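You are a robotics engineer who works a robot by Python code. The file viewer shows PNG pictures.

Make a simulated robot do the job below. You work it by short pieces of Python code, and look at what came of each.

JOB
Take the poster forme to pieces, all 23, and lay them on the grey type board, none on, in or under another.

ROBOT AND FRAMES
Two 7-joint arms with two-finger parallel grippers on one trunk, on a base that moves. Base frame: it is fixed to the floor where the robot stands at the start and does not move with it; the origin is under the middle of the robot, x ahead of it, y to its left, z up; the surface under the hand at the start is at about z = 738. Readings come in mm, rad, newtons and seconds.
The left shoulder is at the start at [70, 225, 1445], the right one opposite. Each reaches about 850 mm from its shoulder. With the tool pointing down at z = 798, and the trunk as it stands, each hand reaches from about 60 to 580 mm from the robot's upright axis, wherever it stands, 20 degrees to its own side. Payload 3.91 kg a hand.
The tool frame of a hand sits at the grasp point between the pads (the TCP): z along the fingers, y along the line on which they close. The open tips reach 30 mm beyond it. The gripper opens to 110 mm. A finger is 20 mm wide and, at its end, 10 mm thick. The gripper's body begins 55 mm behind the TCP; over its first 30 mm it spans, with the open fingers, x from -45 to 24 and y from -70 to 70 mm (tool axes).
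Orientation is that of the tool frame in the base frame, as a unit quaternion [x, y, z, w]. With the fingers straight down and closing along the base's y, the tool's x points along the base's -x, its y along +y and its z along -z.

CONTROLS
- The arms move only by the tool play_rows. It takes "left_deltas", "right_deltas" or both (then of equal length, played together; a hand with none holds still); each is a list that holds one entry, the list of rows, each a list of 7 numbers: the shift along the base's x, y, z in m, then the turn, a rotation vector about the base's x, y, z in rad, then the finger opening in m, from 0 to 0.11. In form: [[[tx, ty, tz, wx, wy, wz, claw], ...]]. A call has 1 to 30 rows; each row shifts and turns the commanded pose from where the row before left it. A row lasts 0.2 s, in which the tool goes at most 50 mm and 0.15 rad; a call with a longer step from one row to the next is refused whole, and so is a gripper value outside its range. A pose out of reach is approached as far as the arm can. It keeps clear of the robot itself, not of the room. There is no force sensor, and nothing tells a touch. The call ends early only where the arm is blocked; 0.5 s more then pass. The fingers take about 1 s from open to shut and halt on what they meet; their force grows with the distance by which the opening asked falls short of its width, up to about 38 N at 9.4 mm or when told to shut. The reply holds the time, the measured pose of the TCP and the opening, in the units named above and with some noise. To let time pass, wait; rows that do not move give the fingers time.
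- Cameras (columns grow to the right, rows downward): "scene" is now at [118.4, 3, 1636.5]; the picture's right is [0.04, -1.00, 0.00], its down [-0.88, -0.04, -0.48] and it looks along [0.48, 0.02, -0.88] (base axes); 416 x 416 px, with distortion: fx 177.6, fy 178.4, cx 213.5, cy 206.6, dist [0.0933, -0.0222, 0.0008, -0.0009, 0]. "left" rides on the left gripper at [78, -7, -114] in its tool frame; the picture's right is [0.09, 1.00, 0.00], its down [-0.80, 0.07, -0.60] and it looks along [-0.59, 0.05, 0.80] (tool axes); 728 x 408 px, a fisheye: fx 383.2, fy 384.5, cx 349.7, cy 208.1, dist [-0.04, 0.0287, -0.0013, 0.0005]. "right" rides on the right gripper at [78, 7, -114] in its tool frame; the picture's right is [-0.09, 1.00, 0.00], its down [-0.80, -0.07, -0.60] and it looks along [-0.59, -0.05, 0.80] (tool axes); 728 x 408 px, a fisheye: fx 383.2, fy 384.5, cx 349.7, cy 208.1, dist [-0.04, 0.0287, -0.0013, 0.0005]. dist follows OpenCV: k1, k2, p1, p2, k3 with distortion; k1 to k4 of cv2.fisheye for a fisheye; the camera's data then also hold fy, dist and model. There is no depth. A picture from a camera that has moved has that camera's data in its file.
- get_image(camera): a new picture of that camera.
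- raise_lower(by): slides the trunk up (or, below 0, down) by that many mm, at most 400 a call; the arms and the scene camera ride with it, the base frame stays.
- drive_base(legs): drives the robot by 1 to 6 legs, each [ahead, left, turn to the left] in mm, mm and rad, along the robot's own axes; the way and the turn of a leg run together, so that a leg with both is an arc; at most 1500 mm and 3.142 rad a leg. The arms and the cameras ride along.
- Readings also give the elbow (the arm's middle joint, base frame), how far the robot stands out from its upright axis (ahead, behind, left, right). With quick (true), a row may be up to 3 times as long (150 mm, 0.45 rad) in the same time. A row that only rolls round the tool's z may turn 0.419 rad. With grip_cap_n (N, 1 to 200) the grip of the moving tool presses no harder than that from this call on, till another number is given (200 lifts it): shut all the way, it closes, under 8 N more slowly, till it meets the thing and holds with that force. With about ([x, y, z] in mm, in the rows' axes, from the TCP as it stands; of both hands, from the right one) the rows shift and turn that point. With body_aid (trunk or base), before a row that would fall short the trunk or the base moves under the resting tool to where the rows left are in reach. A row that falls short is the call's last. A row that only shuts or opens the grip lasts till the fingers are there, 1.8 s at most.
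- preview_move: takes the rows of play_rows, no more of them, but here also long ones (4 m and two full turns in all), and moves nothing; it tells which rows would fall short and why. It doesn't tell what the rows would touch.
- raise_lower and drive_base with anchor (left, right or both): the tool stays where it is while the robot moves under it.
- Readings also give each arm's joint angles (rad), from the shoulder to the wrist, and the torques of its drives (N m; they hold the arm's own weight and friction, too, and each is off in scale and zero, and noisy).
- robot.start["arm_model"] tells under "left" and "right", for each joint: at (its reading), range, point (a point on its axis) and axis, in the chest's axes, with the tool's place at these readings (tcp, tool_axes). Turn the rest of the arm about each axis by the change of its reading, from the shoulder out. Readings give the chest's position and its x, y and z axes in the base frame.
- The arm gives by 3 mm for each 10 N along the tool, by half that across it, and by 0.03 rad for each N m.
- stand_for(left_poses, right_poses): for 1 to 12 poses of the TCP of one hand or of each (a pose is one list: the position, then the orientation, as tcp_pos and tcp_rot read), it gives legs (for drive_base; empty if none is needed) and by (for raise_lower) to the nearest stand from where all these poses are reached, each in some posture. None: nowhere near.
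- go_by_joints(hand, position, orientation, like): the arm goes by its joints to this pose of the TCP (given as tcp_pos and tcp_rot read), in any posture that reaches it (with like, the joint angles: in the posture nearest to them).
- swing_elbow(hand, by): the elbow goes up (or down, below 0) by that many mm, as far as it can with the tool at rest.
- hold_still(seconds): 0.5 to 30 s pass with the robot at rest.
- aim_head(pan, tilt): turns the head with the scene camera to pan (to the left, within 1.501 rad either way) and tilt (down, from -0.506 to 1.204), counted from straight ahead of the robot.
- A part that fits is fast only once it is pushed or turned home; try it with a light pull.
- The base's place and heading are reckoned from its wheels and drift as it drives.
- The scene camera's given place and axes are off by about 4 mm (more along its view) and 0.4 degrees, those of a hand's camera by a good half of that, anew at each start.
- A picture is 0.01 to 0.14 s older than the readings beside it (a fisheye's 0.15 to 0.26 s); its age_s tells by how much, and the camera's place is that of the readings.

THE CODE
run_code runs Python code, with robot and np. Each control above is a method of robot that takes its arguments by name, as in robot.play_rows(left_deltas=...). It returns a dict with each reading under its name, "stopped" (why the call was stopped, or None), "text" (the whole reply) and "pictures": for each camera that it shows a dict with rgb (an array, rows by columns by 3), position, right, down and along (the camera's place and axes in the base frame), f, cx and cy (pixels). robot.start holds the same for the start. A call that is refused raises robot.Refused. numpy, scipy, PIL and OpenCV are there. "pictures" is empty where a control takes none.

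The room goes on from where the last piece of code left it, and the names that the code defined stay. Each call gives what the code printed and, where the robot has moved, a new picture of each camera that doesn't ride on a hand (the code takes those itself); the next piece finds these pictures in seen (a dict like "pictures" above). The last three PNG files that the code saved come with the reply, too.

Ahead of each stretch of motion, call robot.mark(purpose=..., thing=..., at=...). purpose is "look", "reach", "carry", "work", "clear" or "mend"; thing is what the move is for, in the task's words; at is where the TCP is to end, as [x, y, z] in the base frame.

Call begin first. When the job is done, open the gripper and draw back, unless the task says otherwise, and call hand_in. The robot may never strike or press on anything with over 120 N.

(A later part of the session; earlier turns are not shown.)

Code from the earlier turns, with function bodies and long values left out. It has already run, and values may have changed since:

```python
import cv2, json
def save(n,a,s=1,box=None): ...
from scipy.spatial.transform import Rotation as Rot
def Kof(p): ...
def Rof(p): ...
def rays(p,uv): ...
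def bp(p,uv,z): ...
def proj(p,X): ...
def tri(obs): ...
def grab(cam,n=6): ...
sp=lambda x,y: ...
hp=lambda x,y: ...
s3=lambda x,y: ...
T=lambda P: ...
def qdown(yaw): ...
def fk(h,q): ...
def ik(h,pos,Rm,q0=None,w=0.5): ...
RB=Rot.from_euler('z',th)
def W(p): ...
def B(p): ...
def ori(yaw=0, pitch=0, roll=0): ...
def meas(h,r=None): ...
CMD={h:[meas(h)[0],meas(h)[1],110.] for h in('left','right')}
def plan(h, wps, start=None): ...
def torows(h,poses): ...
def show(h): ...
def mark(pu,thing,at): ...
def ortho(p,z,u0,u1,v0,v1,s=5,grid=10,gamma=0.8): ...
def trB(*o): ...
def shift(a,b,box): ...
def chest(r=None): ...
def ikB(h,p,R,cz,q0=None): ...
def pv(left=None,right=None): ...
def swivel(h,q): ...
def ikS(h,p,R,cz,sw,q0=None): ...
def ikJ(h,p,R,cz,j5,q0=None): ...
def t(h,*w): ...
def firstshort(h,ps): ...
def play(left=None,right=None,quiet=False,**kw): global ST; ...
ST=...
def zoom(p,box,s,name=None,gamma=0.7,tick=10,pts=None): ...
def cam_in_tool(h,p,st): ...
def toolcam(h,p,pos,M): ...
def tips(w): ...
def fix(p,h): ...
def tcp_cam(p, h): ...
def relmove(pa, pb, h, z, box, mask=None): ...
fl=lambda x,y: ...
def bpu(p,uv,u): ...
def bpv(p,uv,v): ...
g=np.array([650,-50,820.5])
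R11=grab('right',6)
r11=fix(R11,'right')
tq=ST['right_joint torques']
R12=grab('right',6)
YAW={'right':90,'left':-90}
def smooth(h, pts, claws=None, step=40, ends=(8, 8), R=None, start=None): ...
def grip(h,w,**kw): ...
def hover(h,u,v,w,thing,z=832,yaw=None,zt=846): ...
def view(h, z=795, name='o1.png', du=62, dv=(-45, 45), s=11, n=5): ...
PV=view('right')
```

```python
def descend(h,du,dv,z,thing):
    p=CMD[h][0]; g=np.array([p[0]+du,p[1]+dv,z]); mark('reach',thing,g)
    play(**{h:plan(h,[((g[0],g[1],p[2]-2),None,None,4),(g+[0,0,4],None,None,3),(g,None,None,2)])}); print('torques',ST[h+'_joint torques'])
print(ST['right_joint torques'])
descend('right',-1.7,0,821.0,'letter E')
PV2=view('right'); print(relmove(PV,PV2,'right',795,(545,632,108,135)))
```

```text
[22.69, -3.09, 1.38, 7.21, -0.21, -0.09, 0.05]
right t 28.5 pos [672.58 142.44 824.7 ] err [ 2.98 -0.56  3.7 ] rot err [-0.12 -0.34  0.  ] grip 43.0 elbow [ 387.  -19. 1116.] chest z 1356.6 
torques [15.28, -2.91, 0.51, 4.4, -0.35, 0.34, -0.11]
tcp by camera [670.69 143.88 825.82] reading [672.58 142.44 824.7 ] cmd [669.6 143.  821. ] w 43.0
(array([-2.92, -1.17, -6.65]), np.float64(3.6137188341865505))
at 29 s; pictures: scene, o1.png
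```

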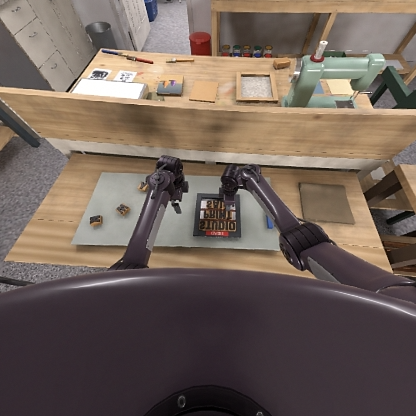

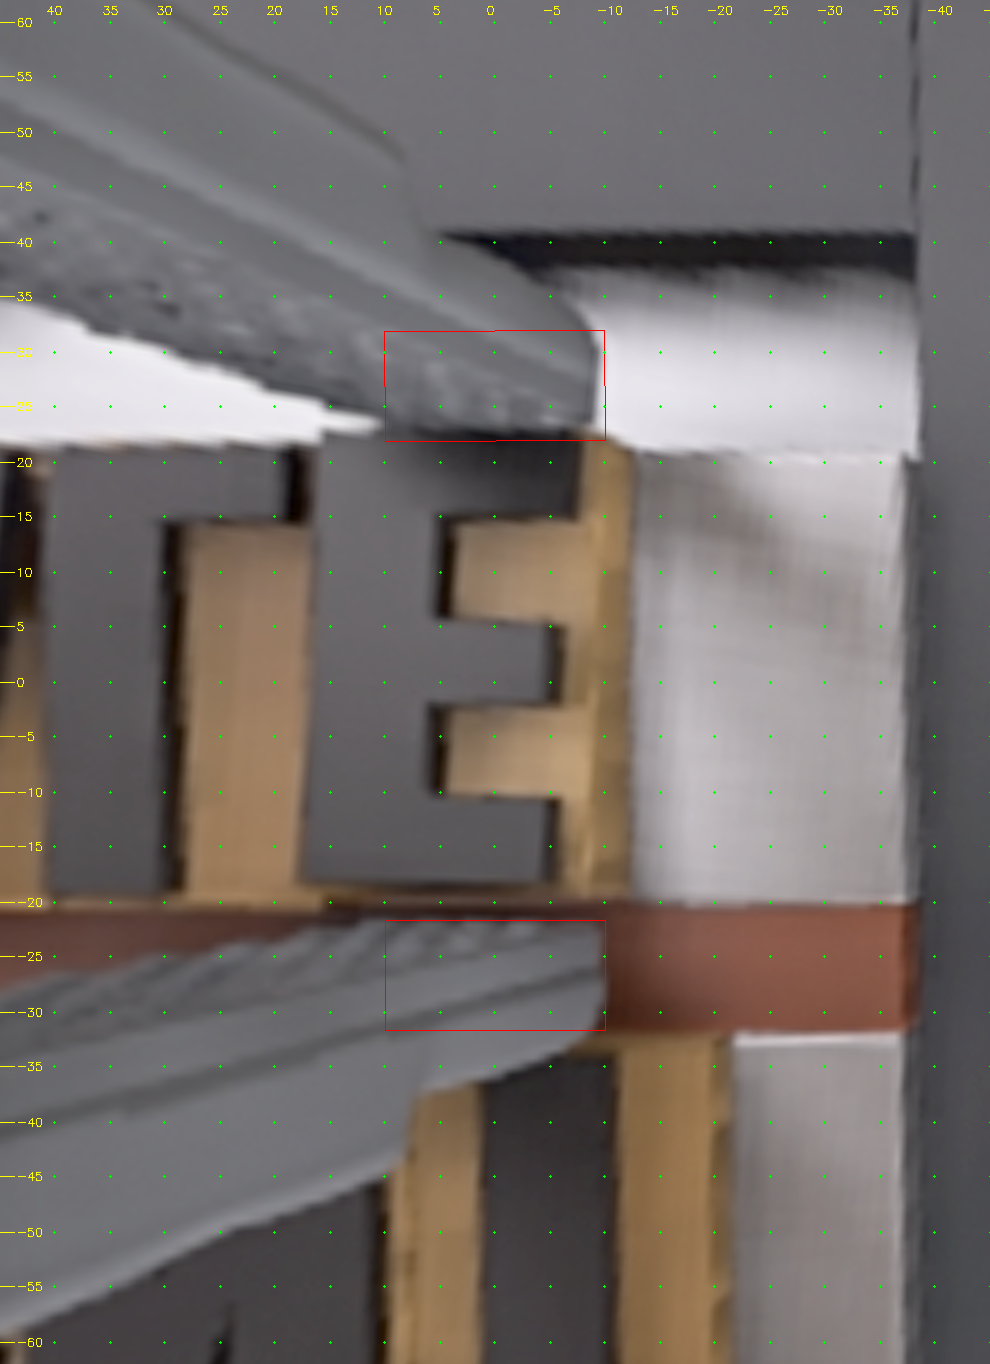

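```python
mark('mend','letter E',(673.8,143,829.5))
play(right=plan('right',[((669.6,143,829.5),None,None,4.5),((673.8,143,829.5),None,50,5)]))
PV=view('right'); print(ST['right_joint torques'])
```

```text
right t 29.6 pos [674.13 143.24 829.8 ] err [0.33 0.24 0.3 ] rot err [0.   0.   0.09] grip 50.4 elbow [ 387.  -20. 1115.] chest z 1354.3 
tcp by camera [674.32 144.   831.17] reading [674.13 143.24 829.8 ] cmd [673.8 143.  829.5] w 50.4
[22.04, -3.83, 1.32, 7.09, -0.2, -0.1, 0.04]
at 30 s; pictures: scene, o1.png
```

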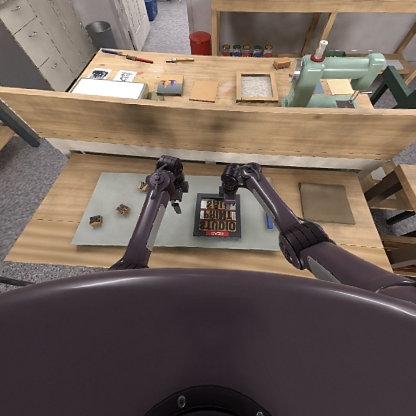

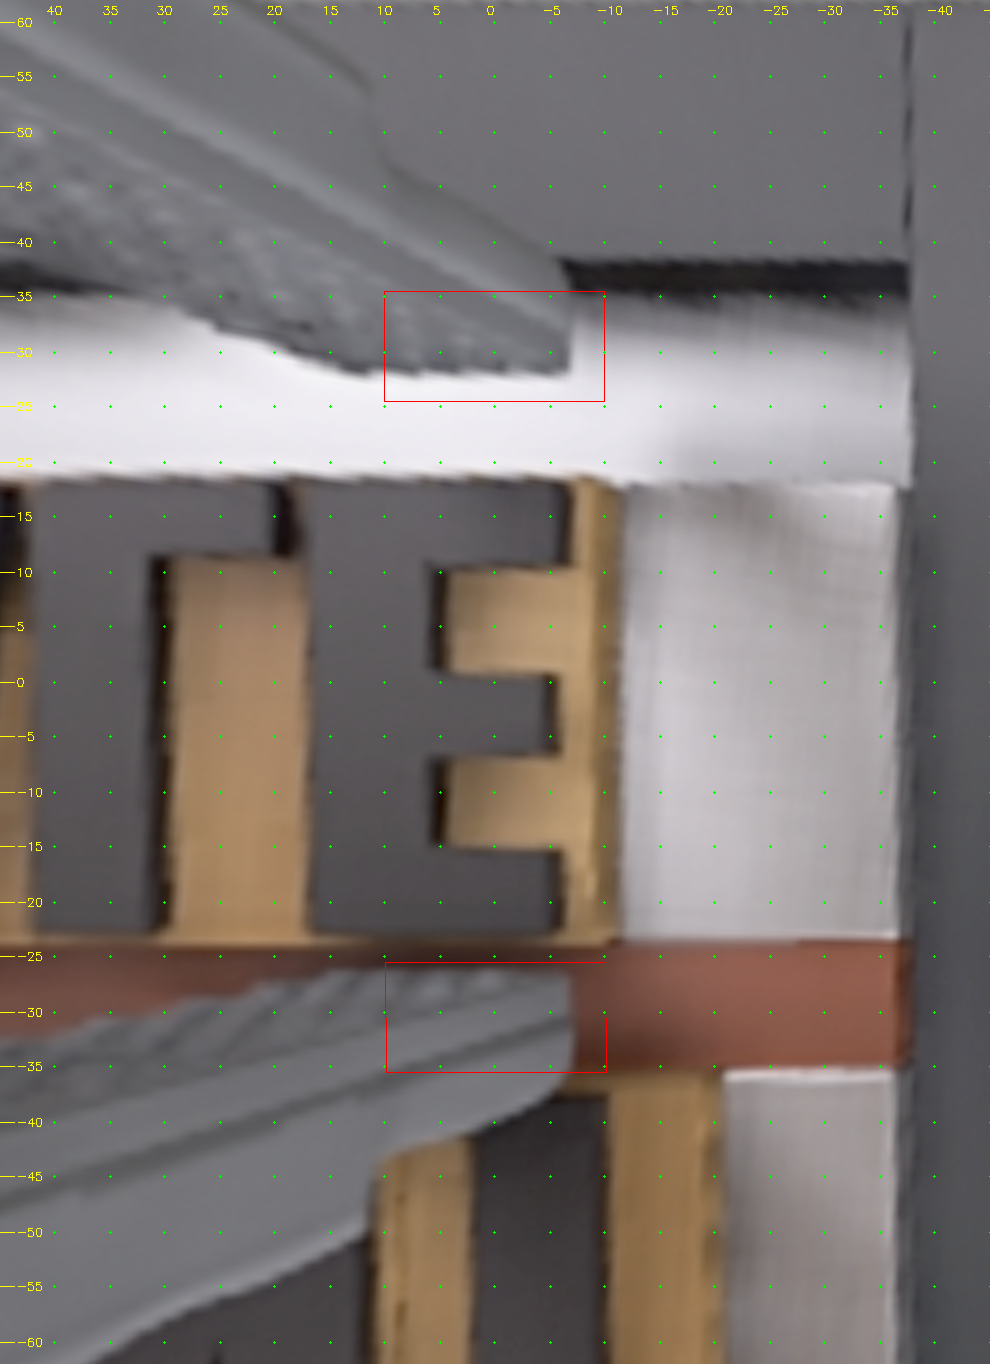

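```python
descend('right',0.3,-0.5,820.7,'letter E')
PV2=view('right'); print(relmove(PV,PV2,'right',795,(545,628,108,132)))
```

```text
right t 31.1 pos [674.42 142.9  820.9 ] err [0.32 0.4  0.2 ] rot err [-0.11  0.23  0.25] grip 50.4 elbow [ 391.  -18. 1119.] chest z 1355.2 
torques [22.35, -3.47, 1.08, 6.17, 0.01, 0.03, -0.02]
tcp by camera [673.88 142.71 822.75] reading [674.42 142.9  820.9 ] cmd [674.1 142.5 820.7] w 50.4
(array([-0.1 ,  0.55, -9.75]), np.float64(3.9597793971501813))
at 31 s; pictures: scene, o1.png
```

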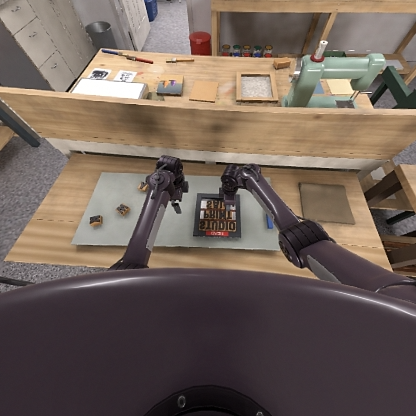

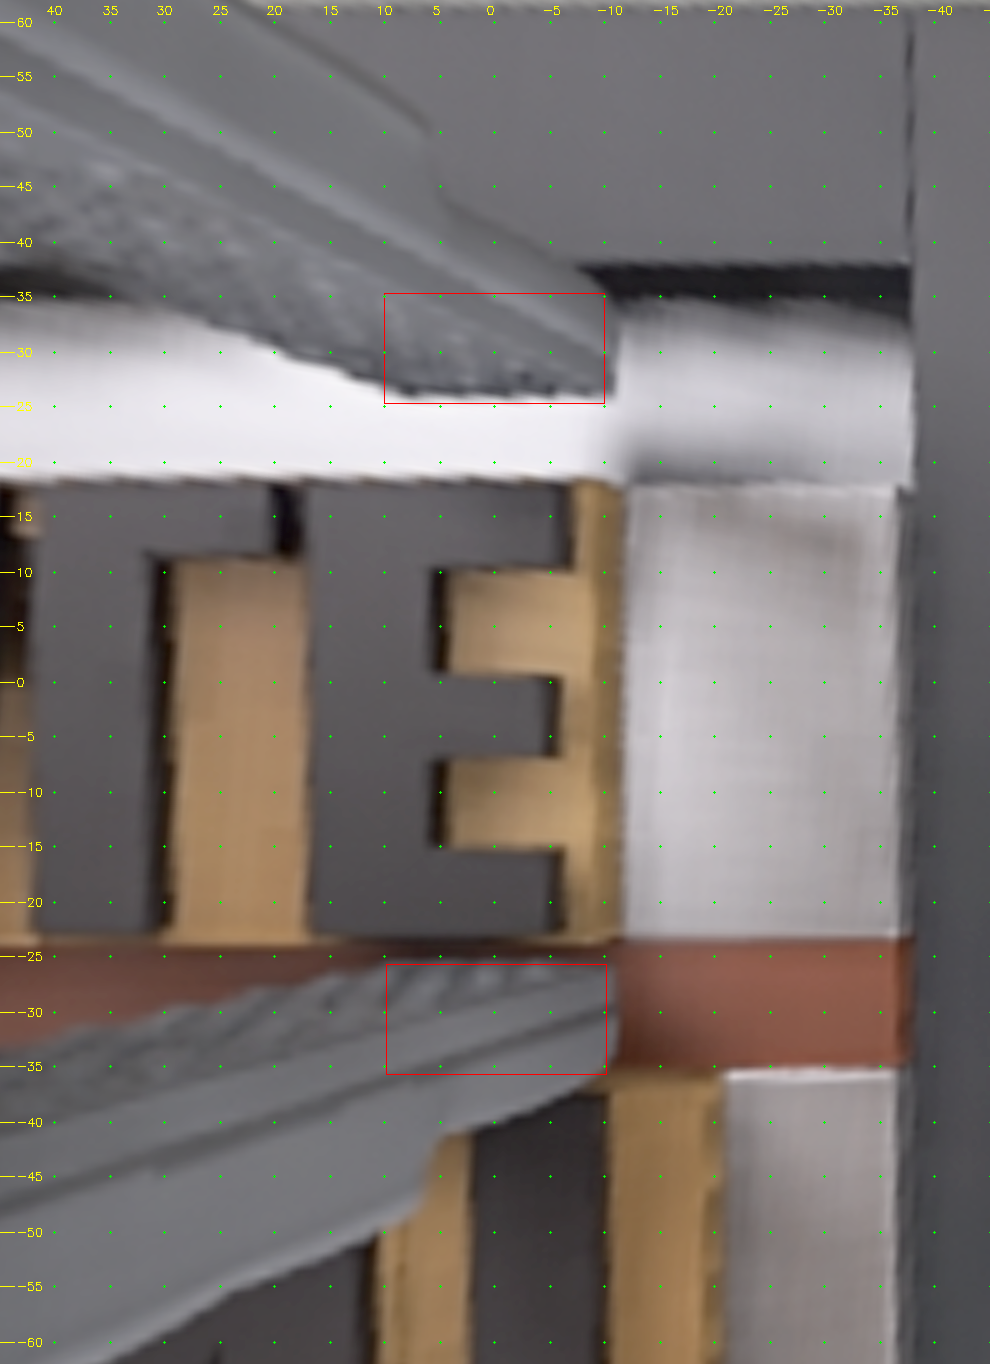

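```python
def take(h,w,thing,rise=26):
    grip(h,w); w0=ST[h+'_gripper_width']; g=CMD[h][0].copy(); mark('carry',thing,g+[0,0,rise])
    play(**{h:plan(h,[(g+[0,0,3],None,None,3),(g+[0,0,rise-7],None,None,5.5),(g+[0,0,rise],None,None,7)])})
    print('width',w0,'->',ST[h+'_gripper_width']); p=grab(h,3); save('r.png',p['rgb'][::-1,::-1],2); return p
PH=take('right',35,'letter E')
```

```text
right t 33.3 pos [672.67 141.64 845.5 ] err [-1.43 -0.86 -1.2 ] rot err [-0.09  0.07  0.25] grip 41.4 elbow [ 383.  -19. 1116.] chest z 1355.2 
width 41.4 -> 41.4
at 33 s; pictures: scene, r.png
```

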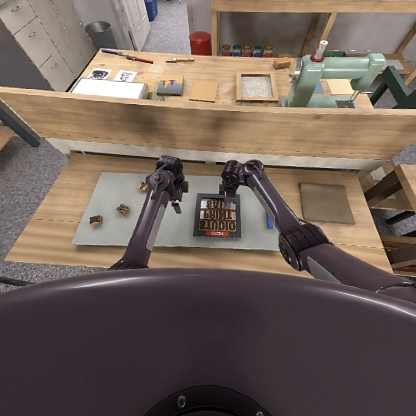

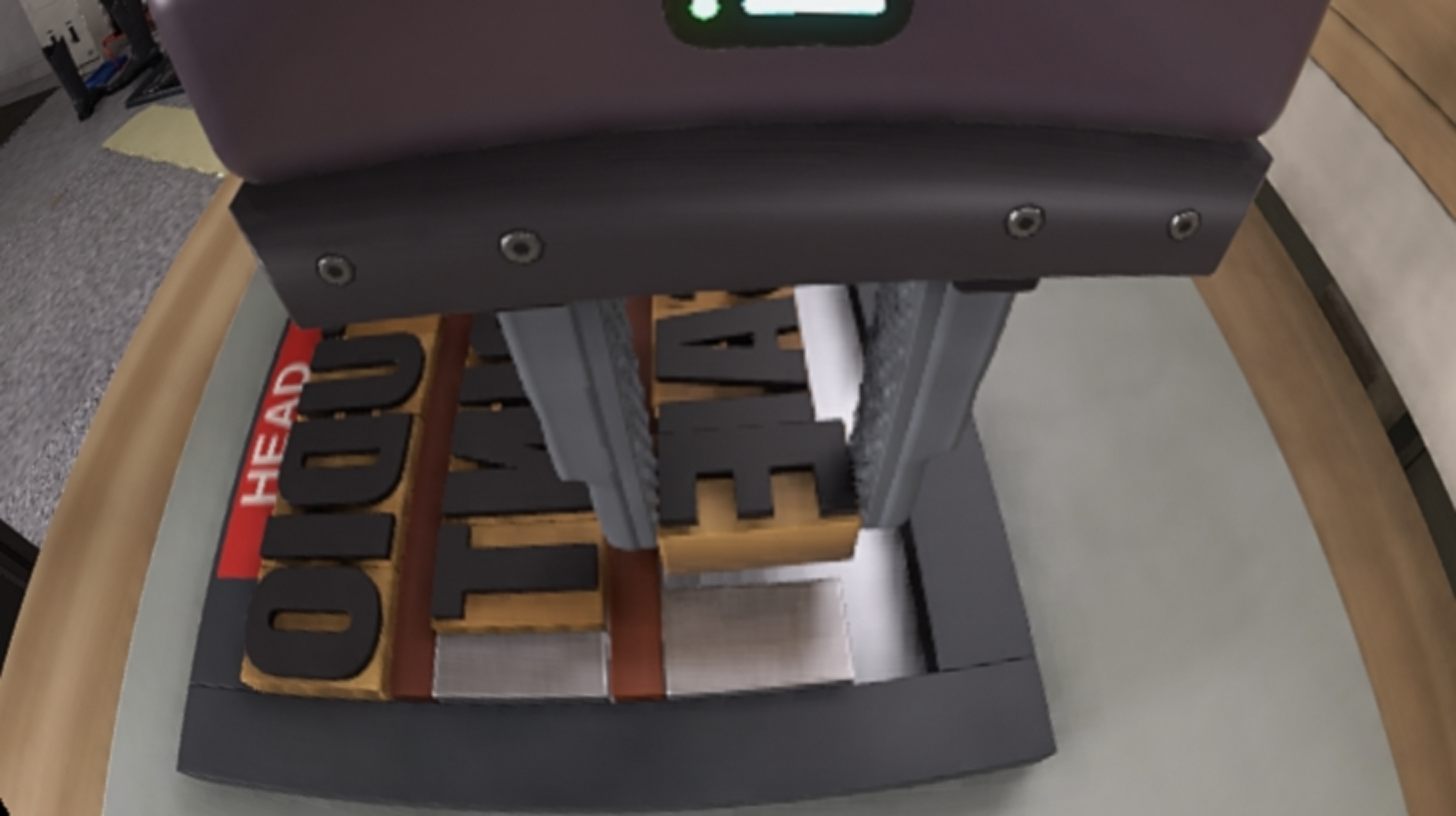

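```python
def put(h,u,v,z,thing,wrel,zt=858,yaw=None,pic=True):
    p=CMD[h][0]; g=np.array([u,v,z],float); mark('carry',thing,g); w0=ST[h+'_gripper_width']
    ps=smooth(h,[(p[0],p[1],zt),(u,v,zt),g+[0,0,4]],None,R=ori(YAW[h] if yaw is None else yaw),ends=(9,6))
    ps+=plan(h,[(g,None,None,2)],start=ps[-1]); play(**{h:ps}); print('torques',ST[h+'_joint torques'])
    if abs(ST[h+'_gripper_width']-w0)>1.0: raise RuntimeError('width changed')
    if pic: p=grab(h,3); save('put.png',p['rgb'][::-1,::-1],1.5)
    mark('clear',thing,g+[0,0,28]); grip(h,wrel); print('after letting go',meas(h)[0],ST[h+'_joint torques'])
put('right',710,-10,817.6,'letter E',50)
hover('right',674.3,168,50,'letter L',z=831)
PV=view('right')
```

```text
right t 36.2 pos [711.41 -10.71 816.3 ] err [ 1.41 -0.71 -1.3 ] rot err [-0.09  0.07  0.25] grip 41.4 elbow [ 403.  -83. 1135.] chest z 1355.6 
torques [23.31, 1.13, 1.7, 6.55, -0.19, 0.07, 0.05]
after letting go [709.98 -10.76 816.2 ] [23.99, 2.34, 1.39, 6.72, -0.07, 0.02, 0.01]
right t 39.6 pos [674.58 168.9  830.  ] err [ 0.28  0.9  -1.  ] rot err [-0.18  0.14  0.25] grip 50.0 elbow [ 394.   -2. 1122.] chest z 1355.5 
tcp by camera [674.36 169.05 831.51] reading [674.58 168.9  830.  ] cmd [674.3 168.  831. ] w 50.0
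at 40 s; pictures: scene, put.png, o1.png
```

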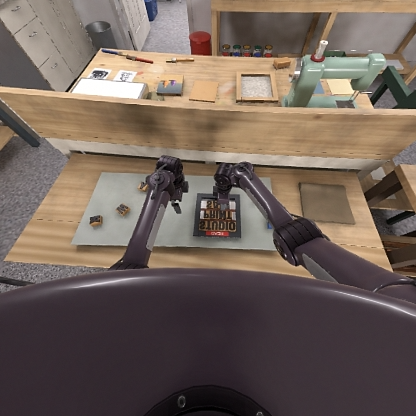

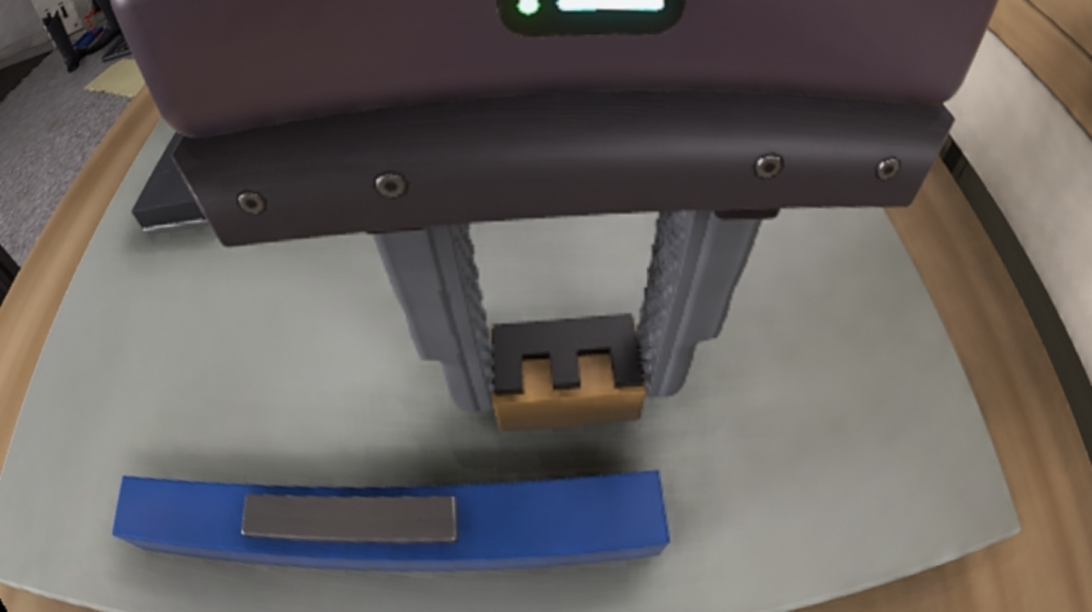

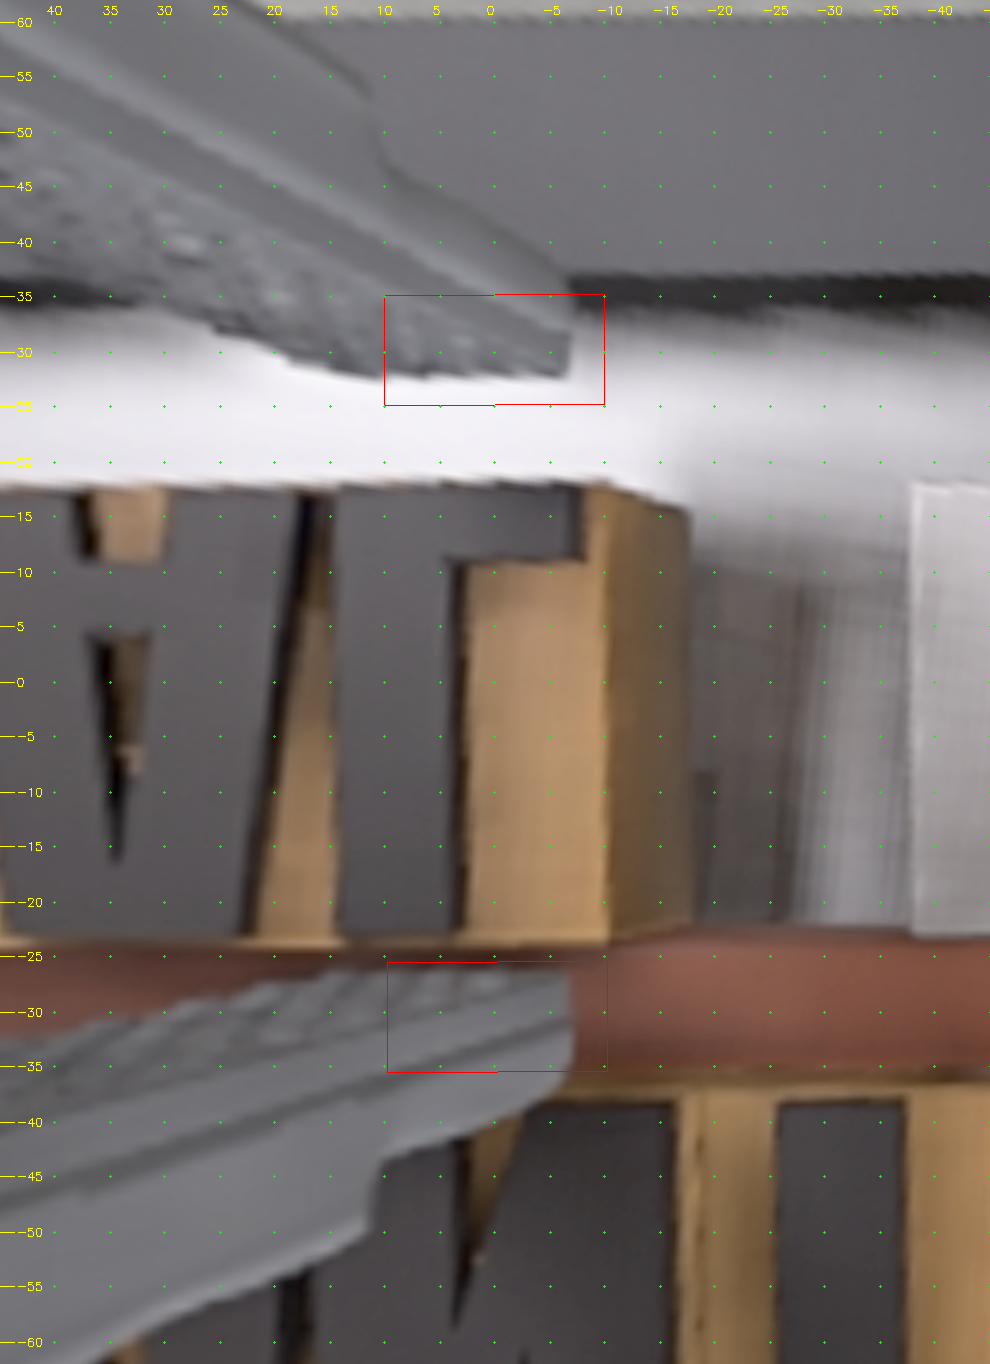

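```python
def descend(h,du,dv,z,thing):
    p=CMD[h][0]; g=np.array([p[0]+du,p[1]+dv,z]); mark('reach',thing,g); t0=np.array(ST[h+'_joint torques'])
    play(**{h:plan(h,[((g[0],g[1],p[2]-2),None,None,4),(g+[0,0,4],None,None,3 if p[2]-z<13 else 5),(g,None,None,2)])}); dt=np.array(ST[h+'_joint torques'])-t0
    print('torque change',dt)
    if dt[0]+dt[3]<-5.0 or meas(h)[0][2]-z>2.6:
        view(h); raise RuntimeError('touches something')
descend('right',0,-0.5,820.6,'letter L')
PH=take('right',35,'letter L')
assert 40<ST['right_gripper_width']<43
put('right',710,40,816.8,'letter L',50)
hover('right',620.1,135,50,'letter T of PRINT',z=831)
PV=view('right')
```

```text
right t 41.0 pos [673.27 168.37 821.7 ] err [-1.03  0.87  1.1 ] rot err [-0.11  0.23  0.25] grip 50.3 elbow [ 395.   -2. 1127.] chest z 1355.5 
torque change [-1.44 -0.6  -0.19 -0.76 -0.01 -0.05 -0.02]
right t 43.1 pos [674.62 167.06 846.3 ] err [ 0.32 -0.44 -0.3 ] rot err [-0.11  0.23  0.09] grip 41.2 elbow [ 390.   -4. 1121.] chest z 1354.5 
width 41.2 -> 41.2
right t 45.6 pos [709.56  39.2  816.9 ] err [-0.44 -0.8   0.1 ] rot err [-0.11  0.23  0.25] grip 41.2 elbow [ 404.  -58. 1135.] chest z 1356.1 
torques [24.09, -0.43, 1.2, 6.34, 0.1, 0.14, -0.03]
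after letting go [710.15  41.   815.  ] [23.92, 0.51, 1.1, 6.99, -0.2, -0.01, 0.07]
right t 48.8 pos [618.67 135.49 831.2 ] err [-1.43  0.49  0.2 ] rot err [-0.27  0.21  0.09] grip 50.3 elbow [ 337.  -31. 1086.] chest z 1355.7 
tcp by camera [618.93 135.77 830.52] reading [618.67 135.49 831.2 ] cmd [620.1 135.  831. ] w 50.3
at 49 s; pictures: scene, r.png, put.png, o1.png
```

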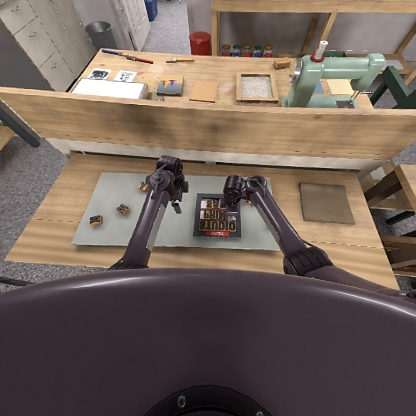

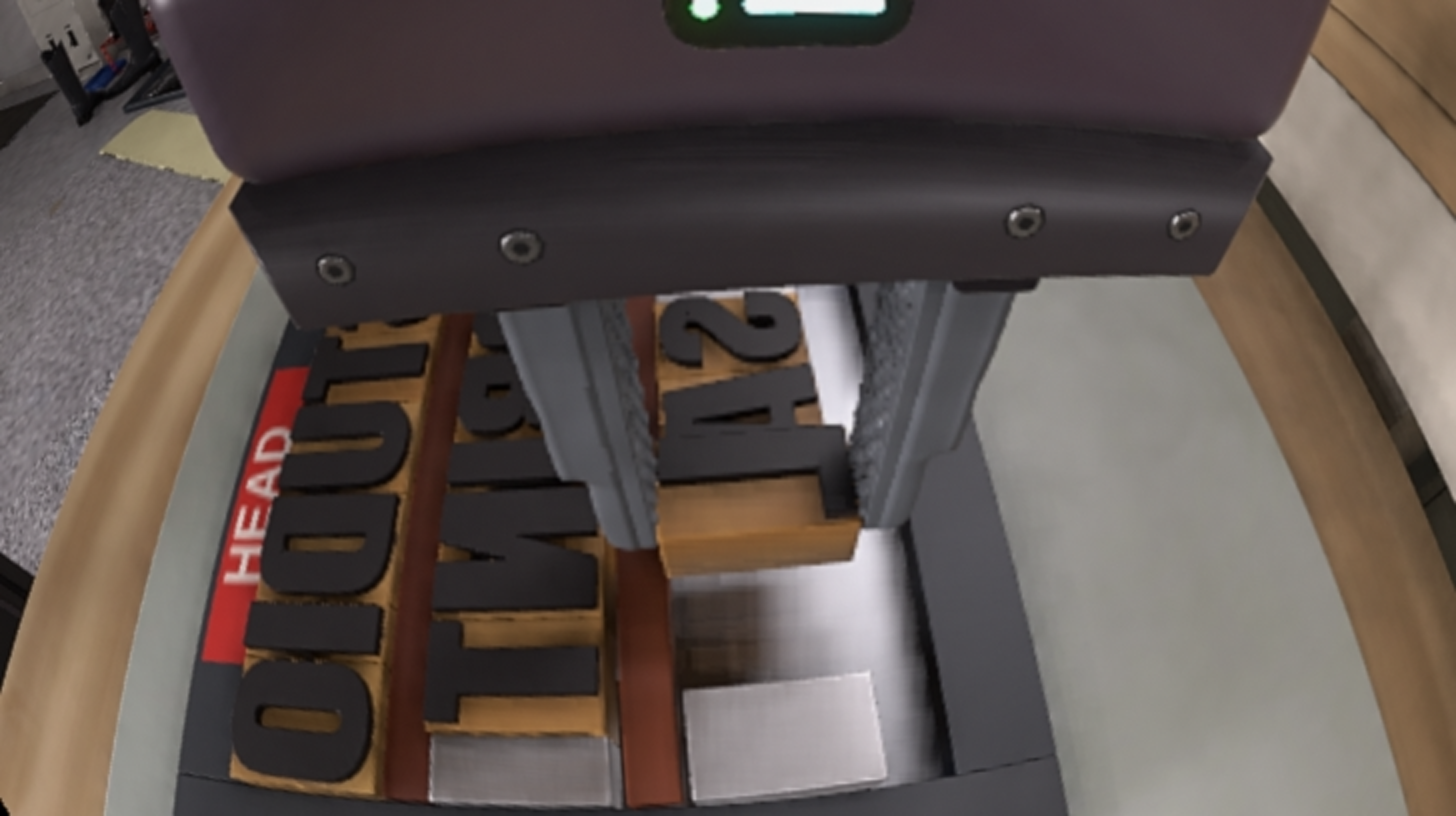

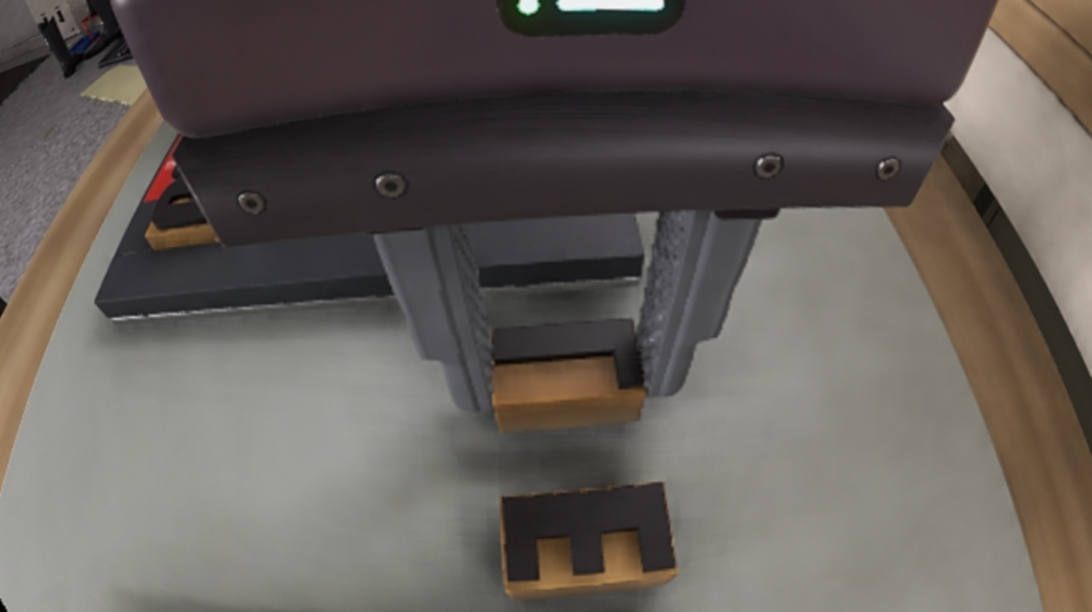

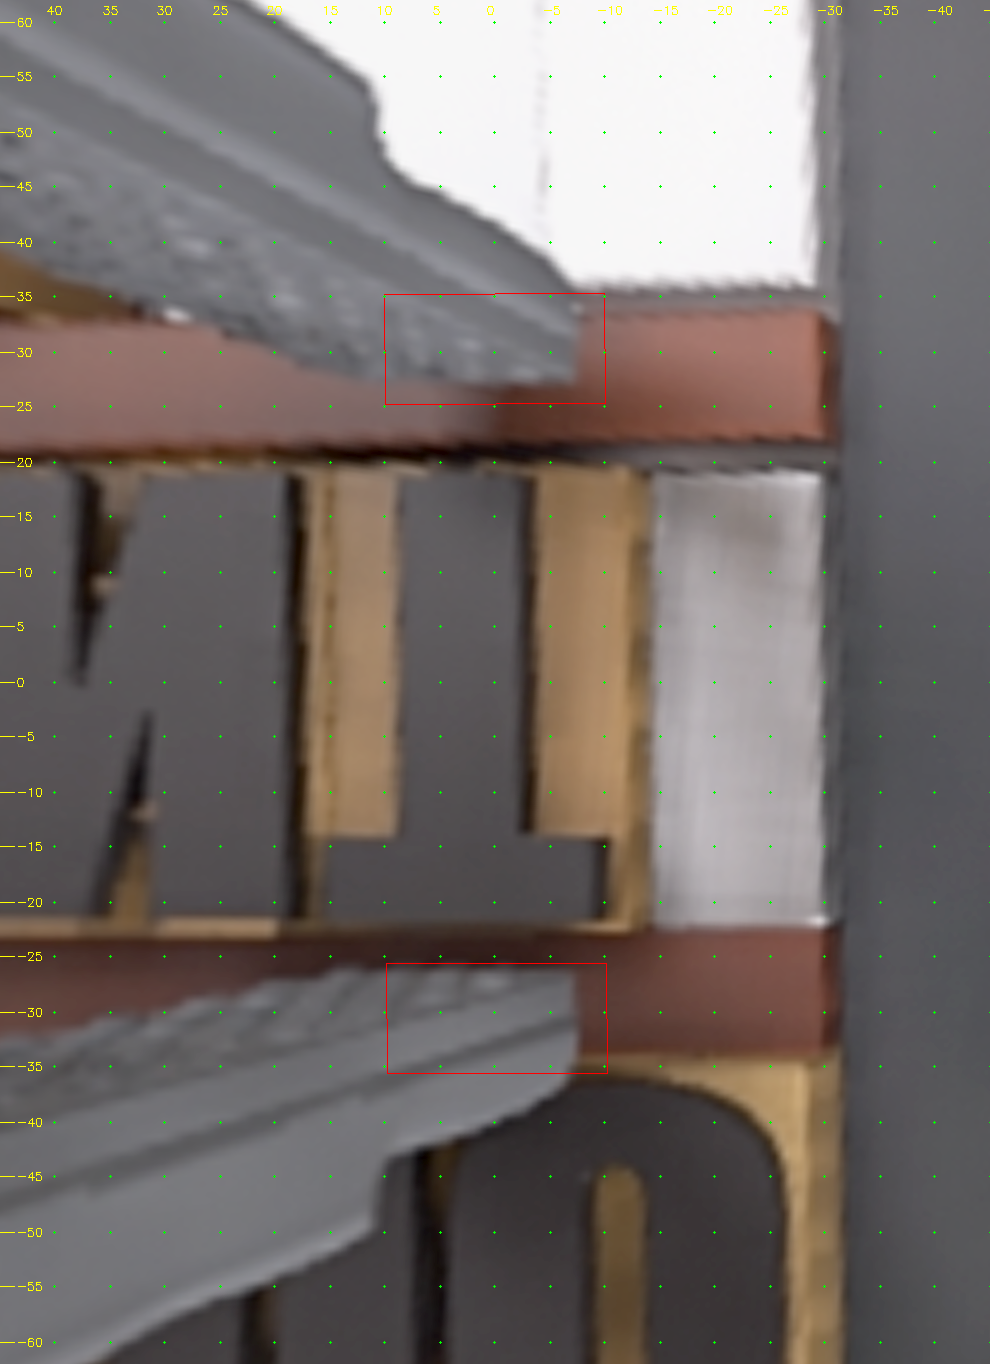

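```python
descend('right',1.0,-0.5,821.2,'letter T of PRINT')
PH=take('right',35,'letter T of PRINT')
assert 40<ST['right_gripper_width']<43
put('right',645,-10,817.2,'letter T of PRINT',47)
hover('right',619.3,166,47,'letter N',z=831)
PV=view('right')
```

```text
right t 49.9 pos [622.86 134.78 821.1 ] err [ 1.76  0.28 -0.1 ] rot err [-0.18  0.14  0.09] grip 50.1 elbow [ 342.  -34. 1089.] chest z 1355.8 
torque change [-1.19  0.46 -0.45 -1.05  0.19  0.01  0.01]
right t 52.2 pos [621.14 135.48 846.9 ] err [ 0.04  0.98 -0.3 ] rot err [-0.02  0.16  0.09] grip 41.0 elbow [ 336.  -24. 1085.] chest z 1355.7 
width 41.0 -> 41.0
right t 54.7 pos [645.61  -9.59 816.4 ] err [ 0.61  0.41 -0.8 ] rot err [-0.13  0.39  0.09] grip 41.0 elbow [ 336.  -91. 1091.] chest z 1354.6 
torques [19.71, 2.81, 1.24, 6.48, 0.07, 0.09, -0.06]
after letting go [645.68  -9.88 816.3 ] [19.97, 2.17, 1.45, 6.99, -0.1, -0.03, 0.02]
right t 58.3 pos [619.35 166.87 829.6 ] err [ 0.05  0.87 -1.4 ] rot err [-0.13  0.39  0.09] grip 46.9 elbow [ 341.  -18. 1091.] chest z 1355.6 
tcp by camera [618.69 167.27 830.59] reading [619.35 166.87 829.6 ] cmd [619.3 166.  831. ] w 46.9
at 58 s; pictures: scene, r.png, put.png, o1.png
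```

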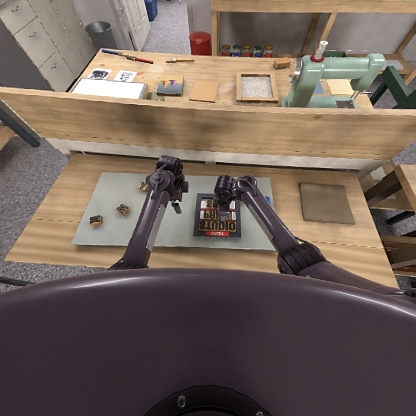

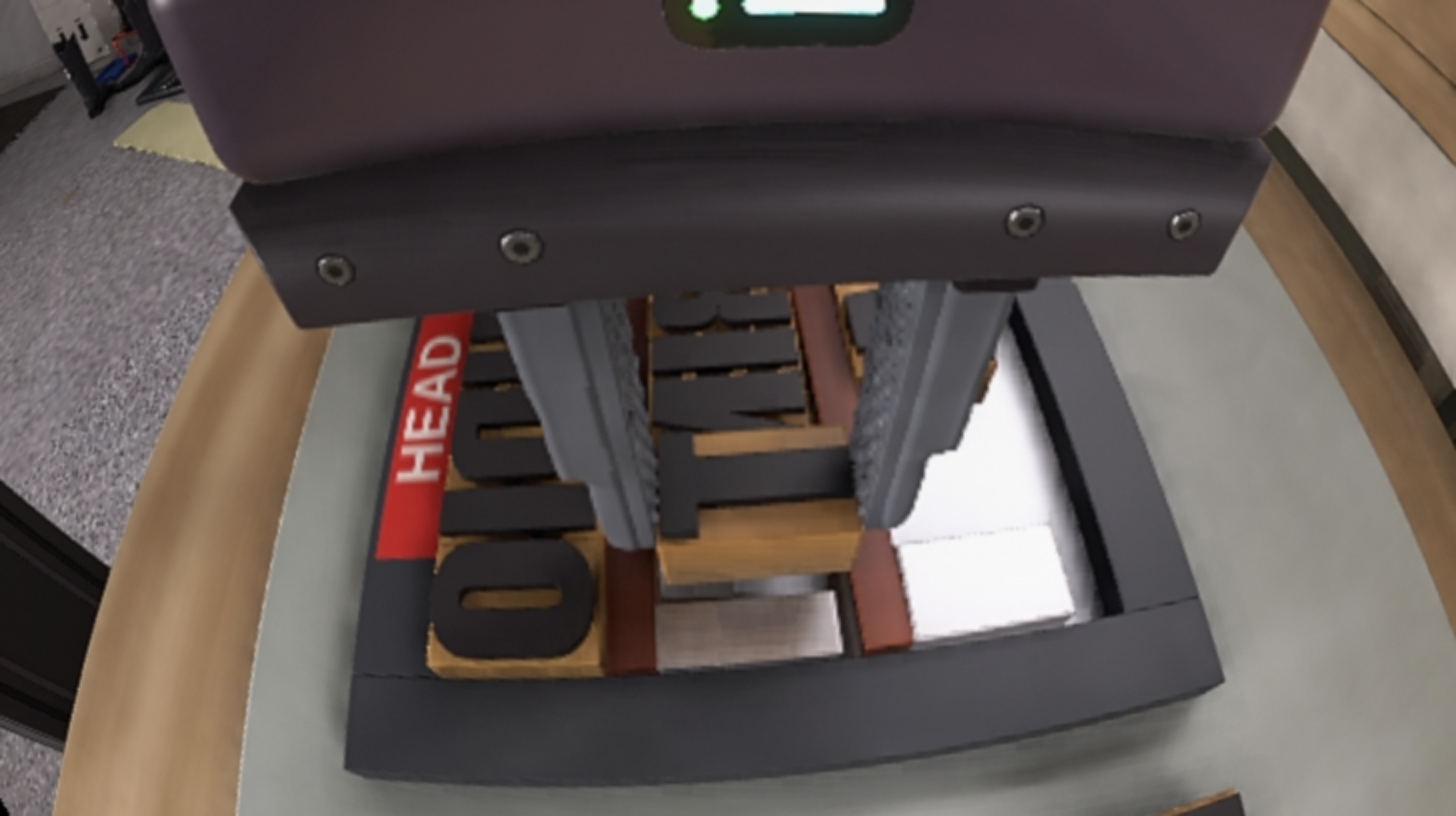

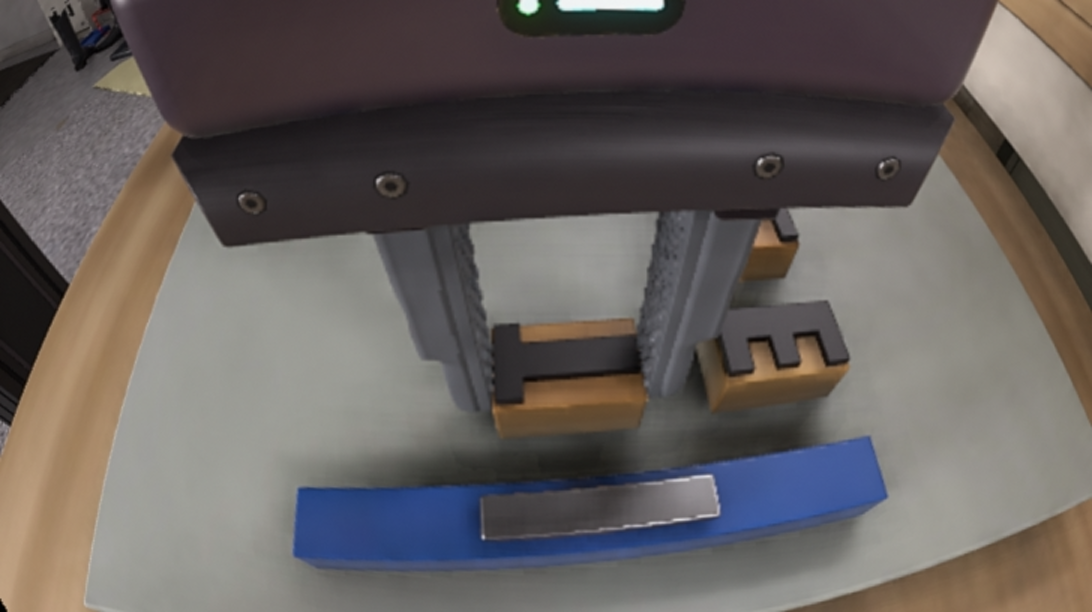

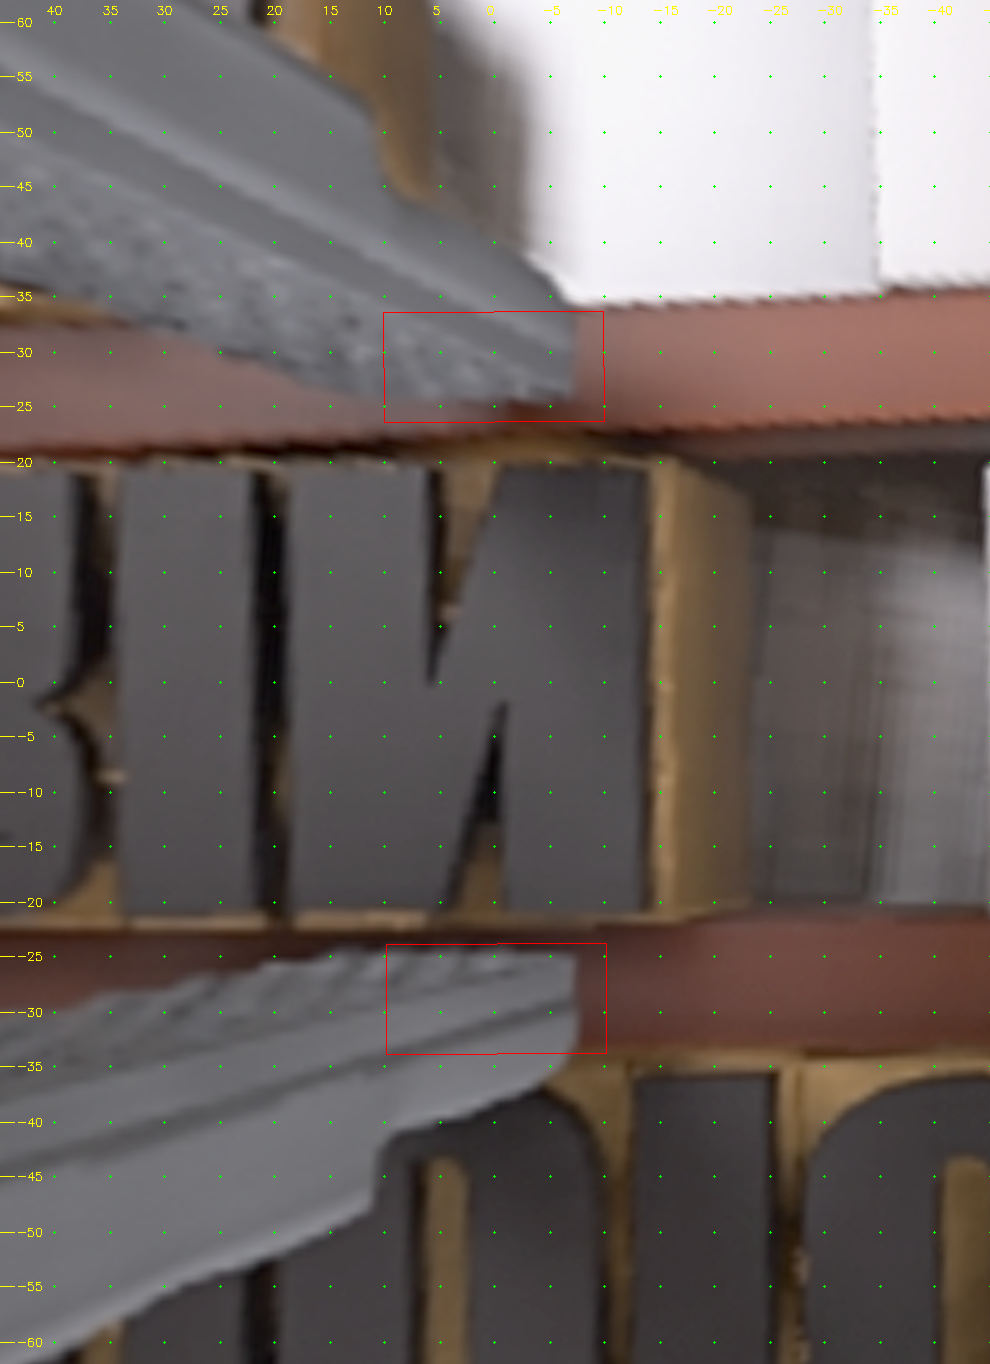

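```python
def dive(h,u,v,z,w,thing,yaw=None,zt=846):
    p=CMD[h][0]; g=np.array([u,v,z],float); mark('reach',thing,g)
    ps=smooth(h,[(p[0],p[1],max(zt,p[2])),(u,v,zt),(u,v,831)],w,R=ori(YAW[h] if yaw is None else yaw),ends=(9,6))
    ps+=plan(h,[(g+[0,0,2],None,None,4.5),(g,None,None,2)],start=ps[-1]); play(**{h:ps}); print('torques',ST[h+'_joint torques'])
    if meas(h)[0][2]-z>2.6: view(h); raise RuntimeError('touches something')
descend('right',0.2,0,821.2,'letter N')
PH=take('right',35,'letter N')
assert 40<ST['right_gripper_width']<43
put('right',645,41,817.0,'letter N',49)
dive('right',563.6,122.5,821.0,49,'letter O')
PV=view('right')
```

```text
right t 59.5 pos [619.78 166.36 821.2 ] err [ 0.28  0.36 -0.  ] rot err [-0.11  0.23  0.25] grip 47.1 elbow [ 347.  -22. 1091.] chest z 1355.7 
torque change [-2.86  0.31 -0.18 -0.85  0.15  0.09  0.07]
right t 61.7 pos [619.18 165.9  846.8 ] err [-0.32 -0.1  -0.4 ] rot err [-0.02  0.16  0.09] grip 40.9 elbow [ 340.  -10. 1089.] chest z 1355.4 
width 40.9 -> 40.9
right t 64.3 pos [645.27  41.32 816.9 ] err [ 0.27  0.32 -0.1 ] rot err [0.   0.   0.18] grip 40.9 elbow [ 336.  -76. 1089.] chest z 1355.1 
torques [19.48, 1.05, 1.3, 6.83, -0.03, 0.05, 0.01]
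after letting go [646.33  40.35 815.8 ] [19.29, -0.27, 1.4, 7.06, -0.22, -0.04, 0.05]
right t 67.8 pos [563.92 122.76 821.  ] err [ 0.32  0.26 -0.  ] rot err [0.   0.   0.09] grip 48.7 elbow [ 285.  -45. 1064.] chest z 1356.5 
torques [13.72, -1.8, 0.52, 6.8, 0.04, 0.13, 0.03]
tcp by camera [563.34 123.1  822.22] reading [563.92 122.76 821.  ] cmd [563.6 122.5 821. ] w 48.7
at 68 s; pictures: scene, r.png, put.png, o1.png
```

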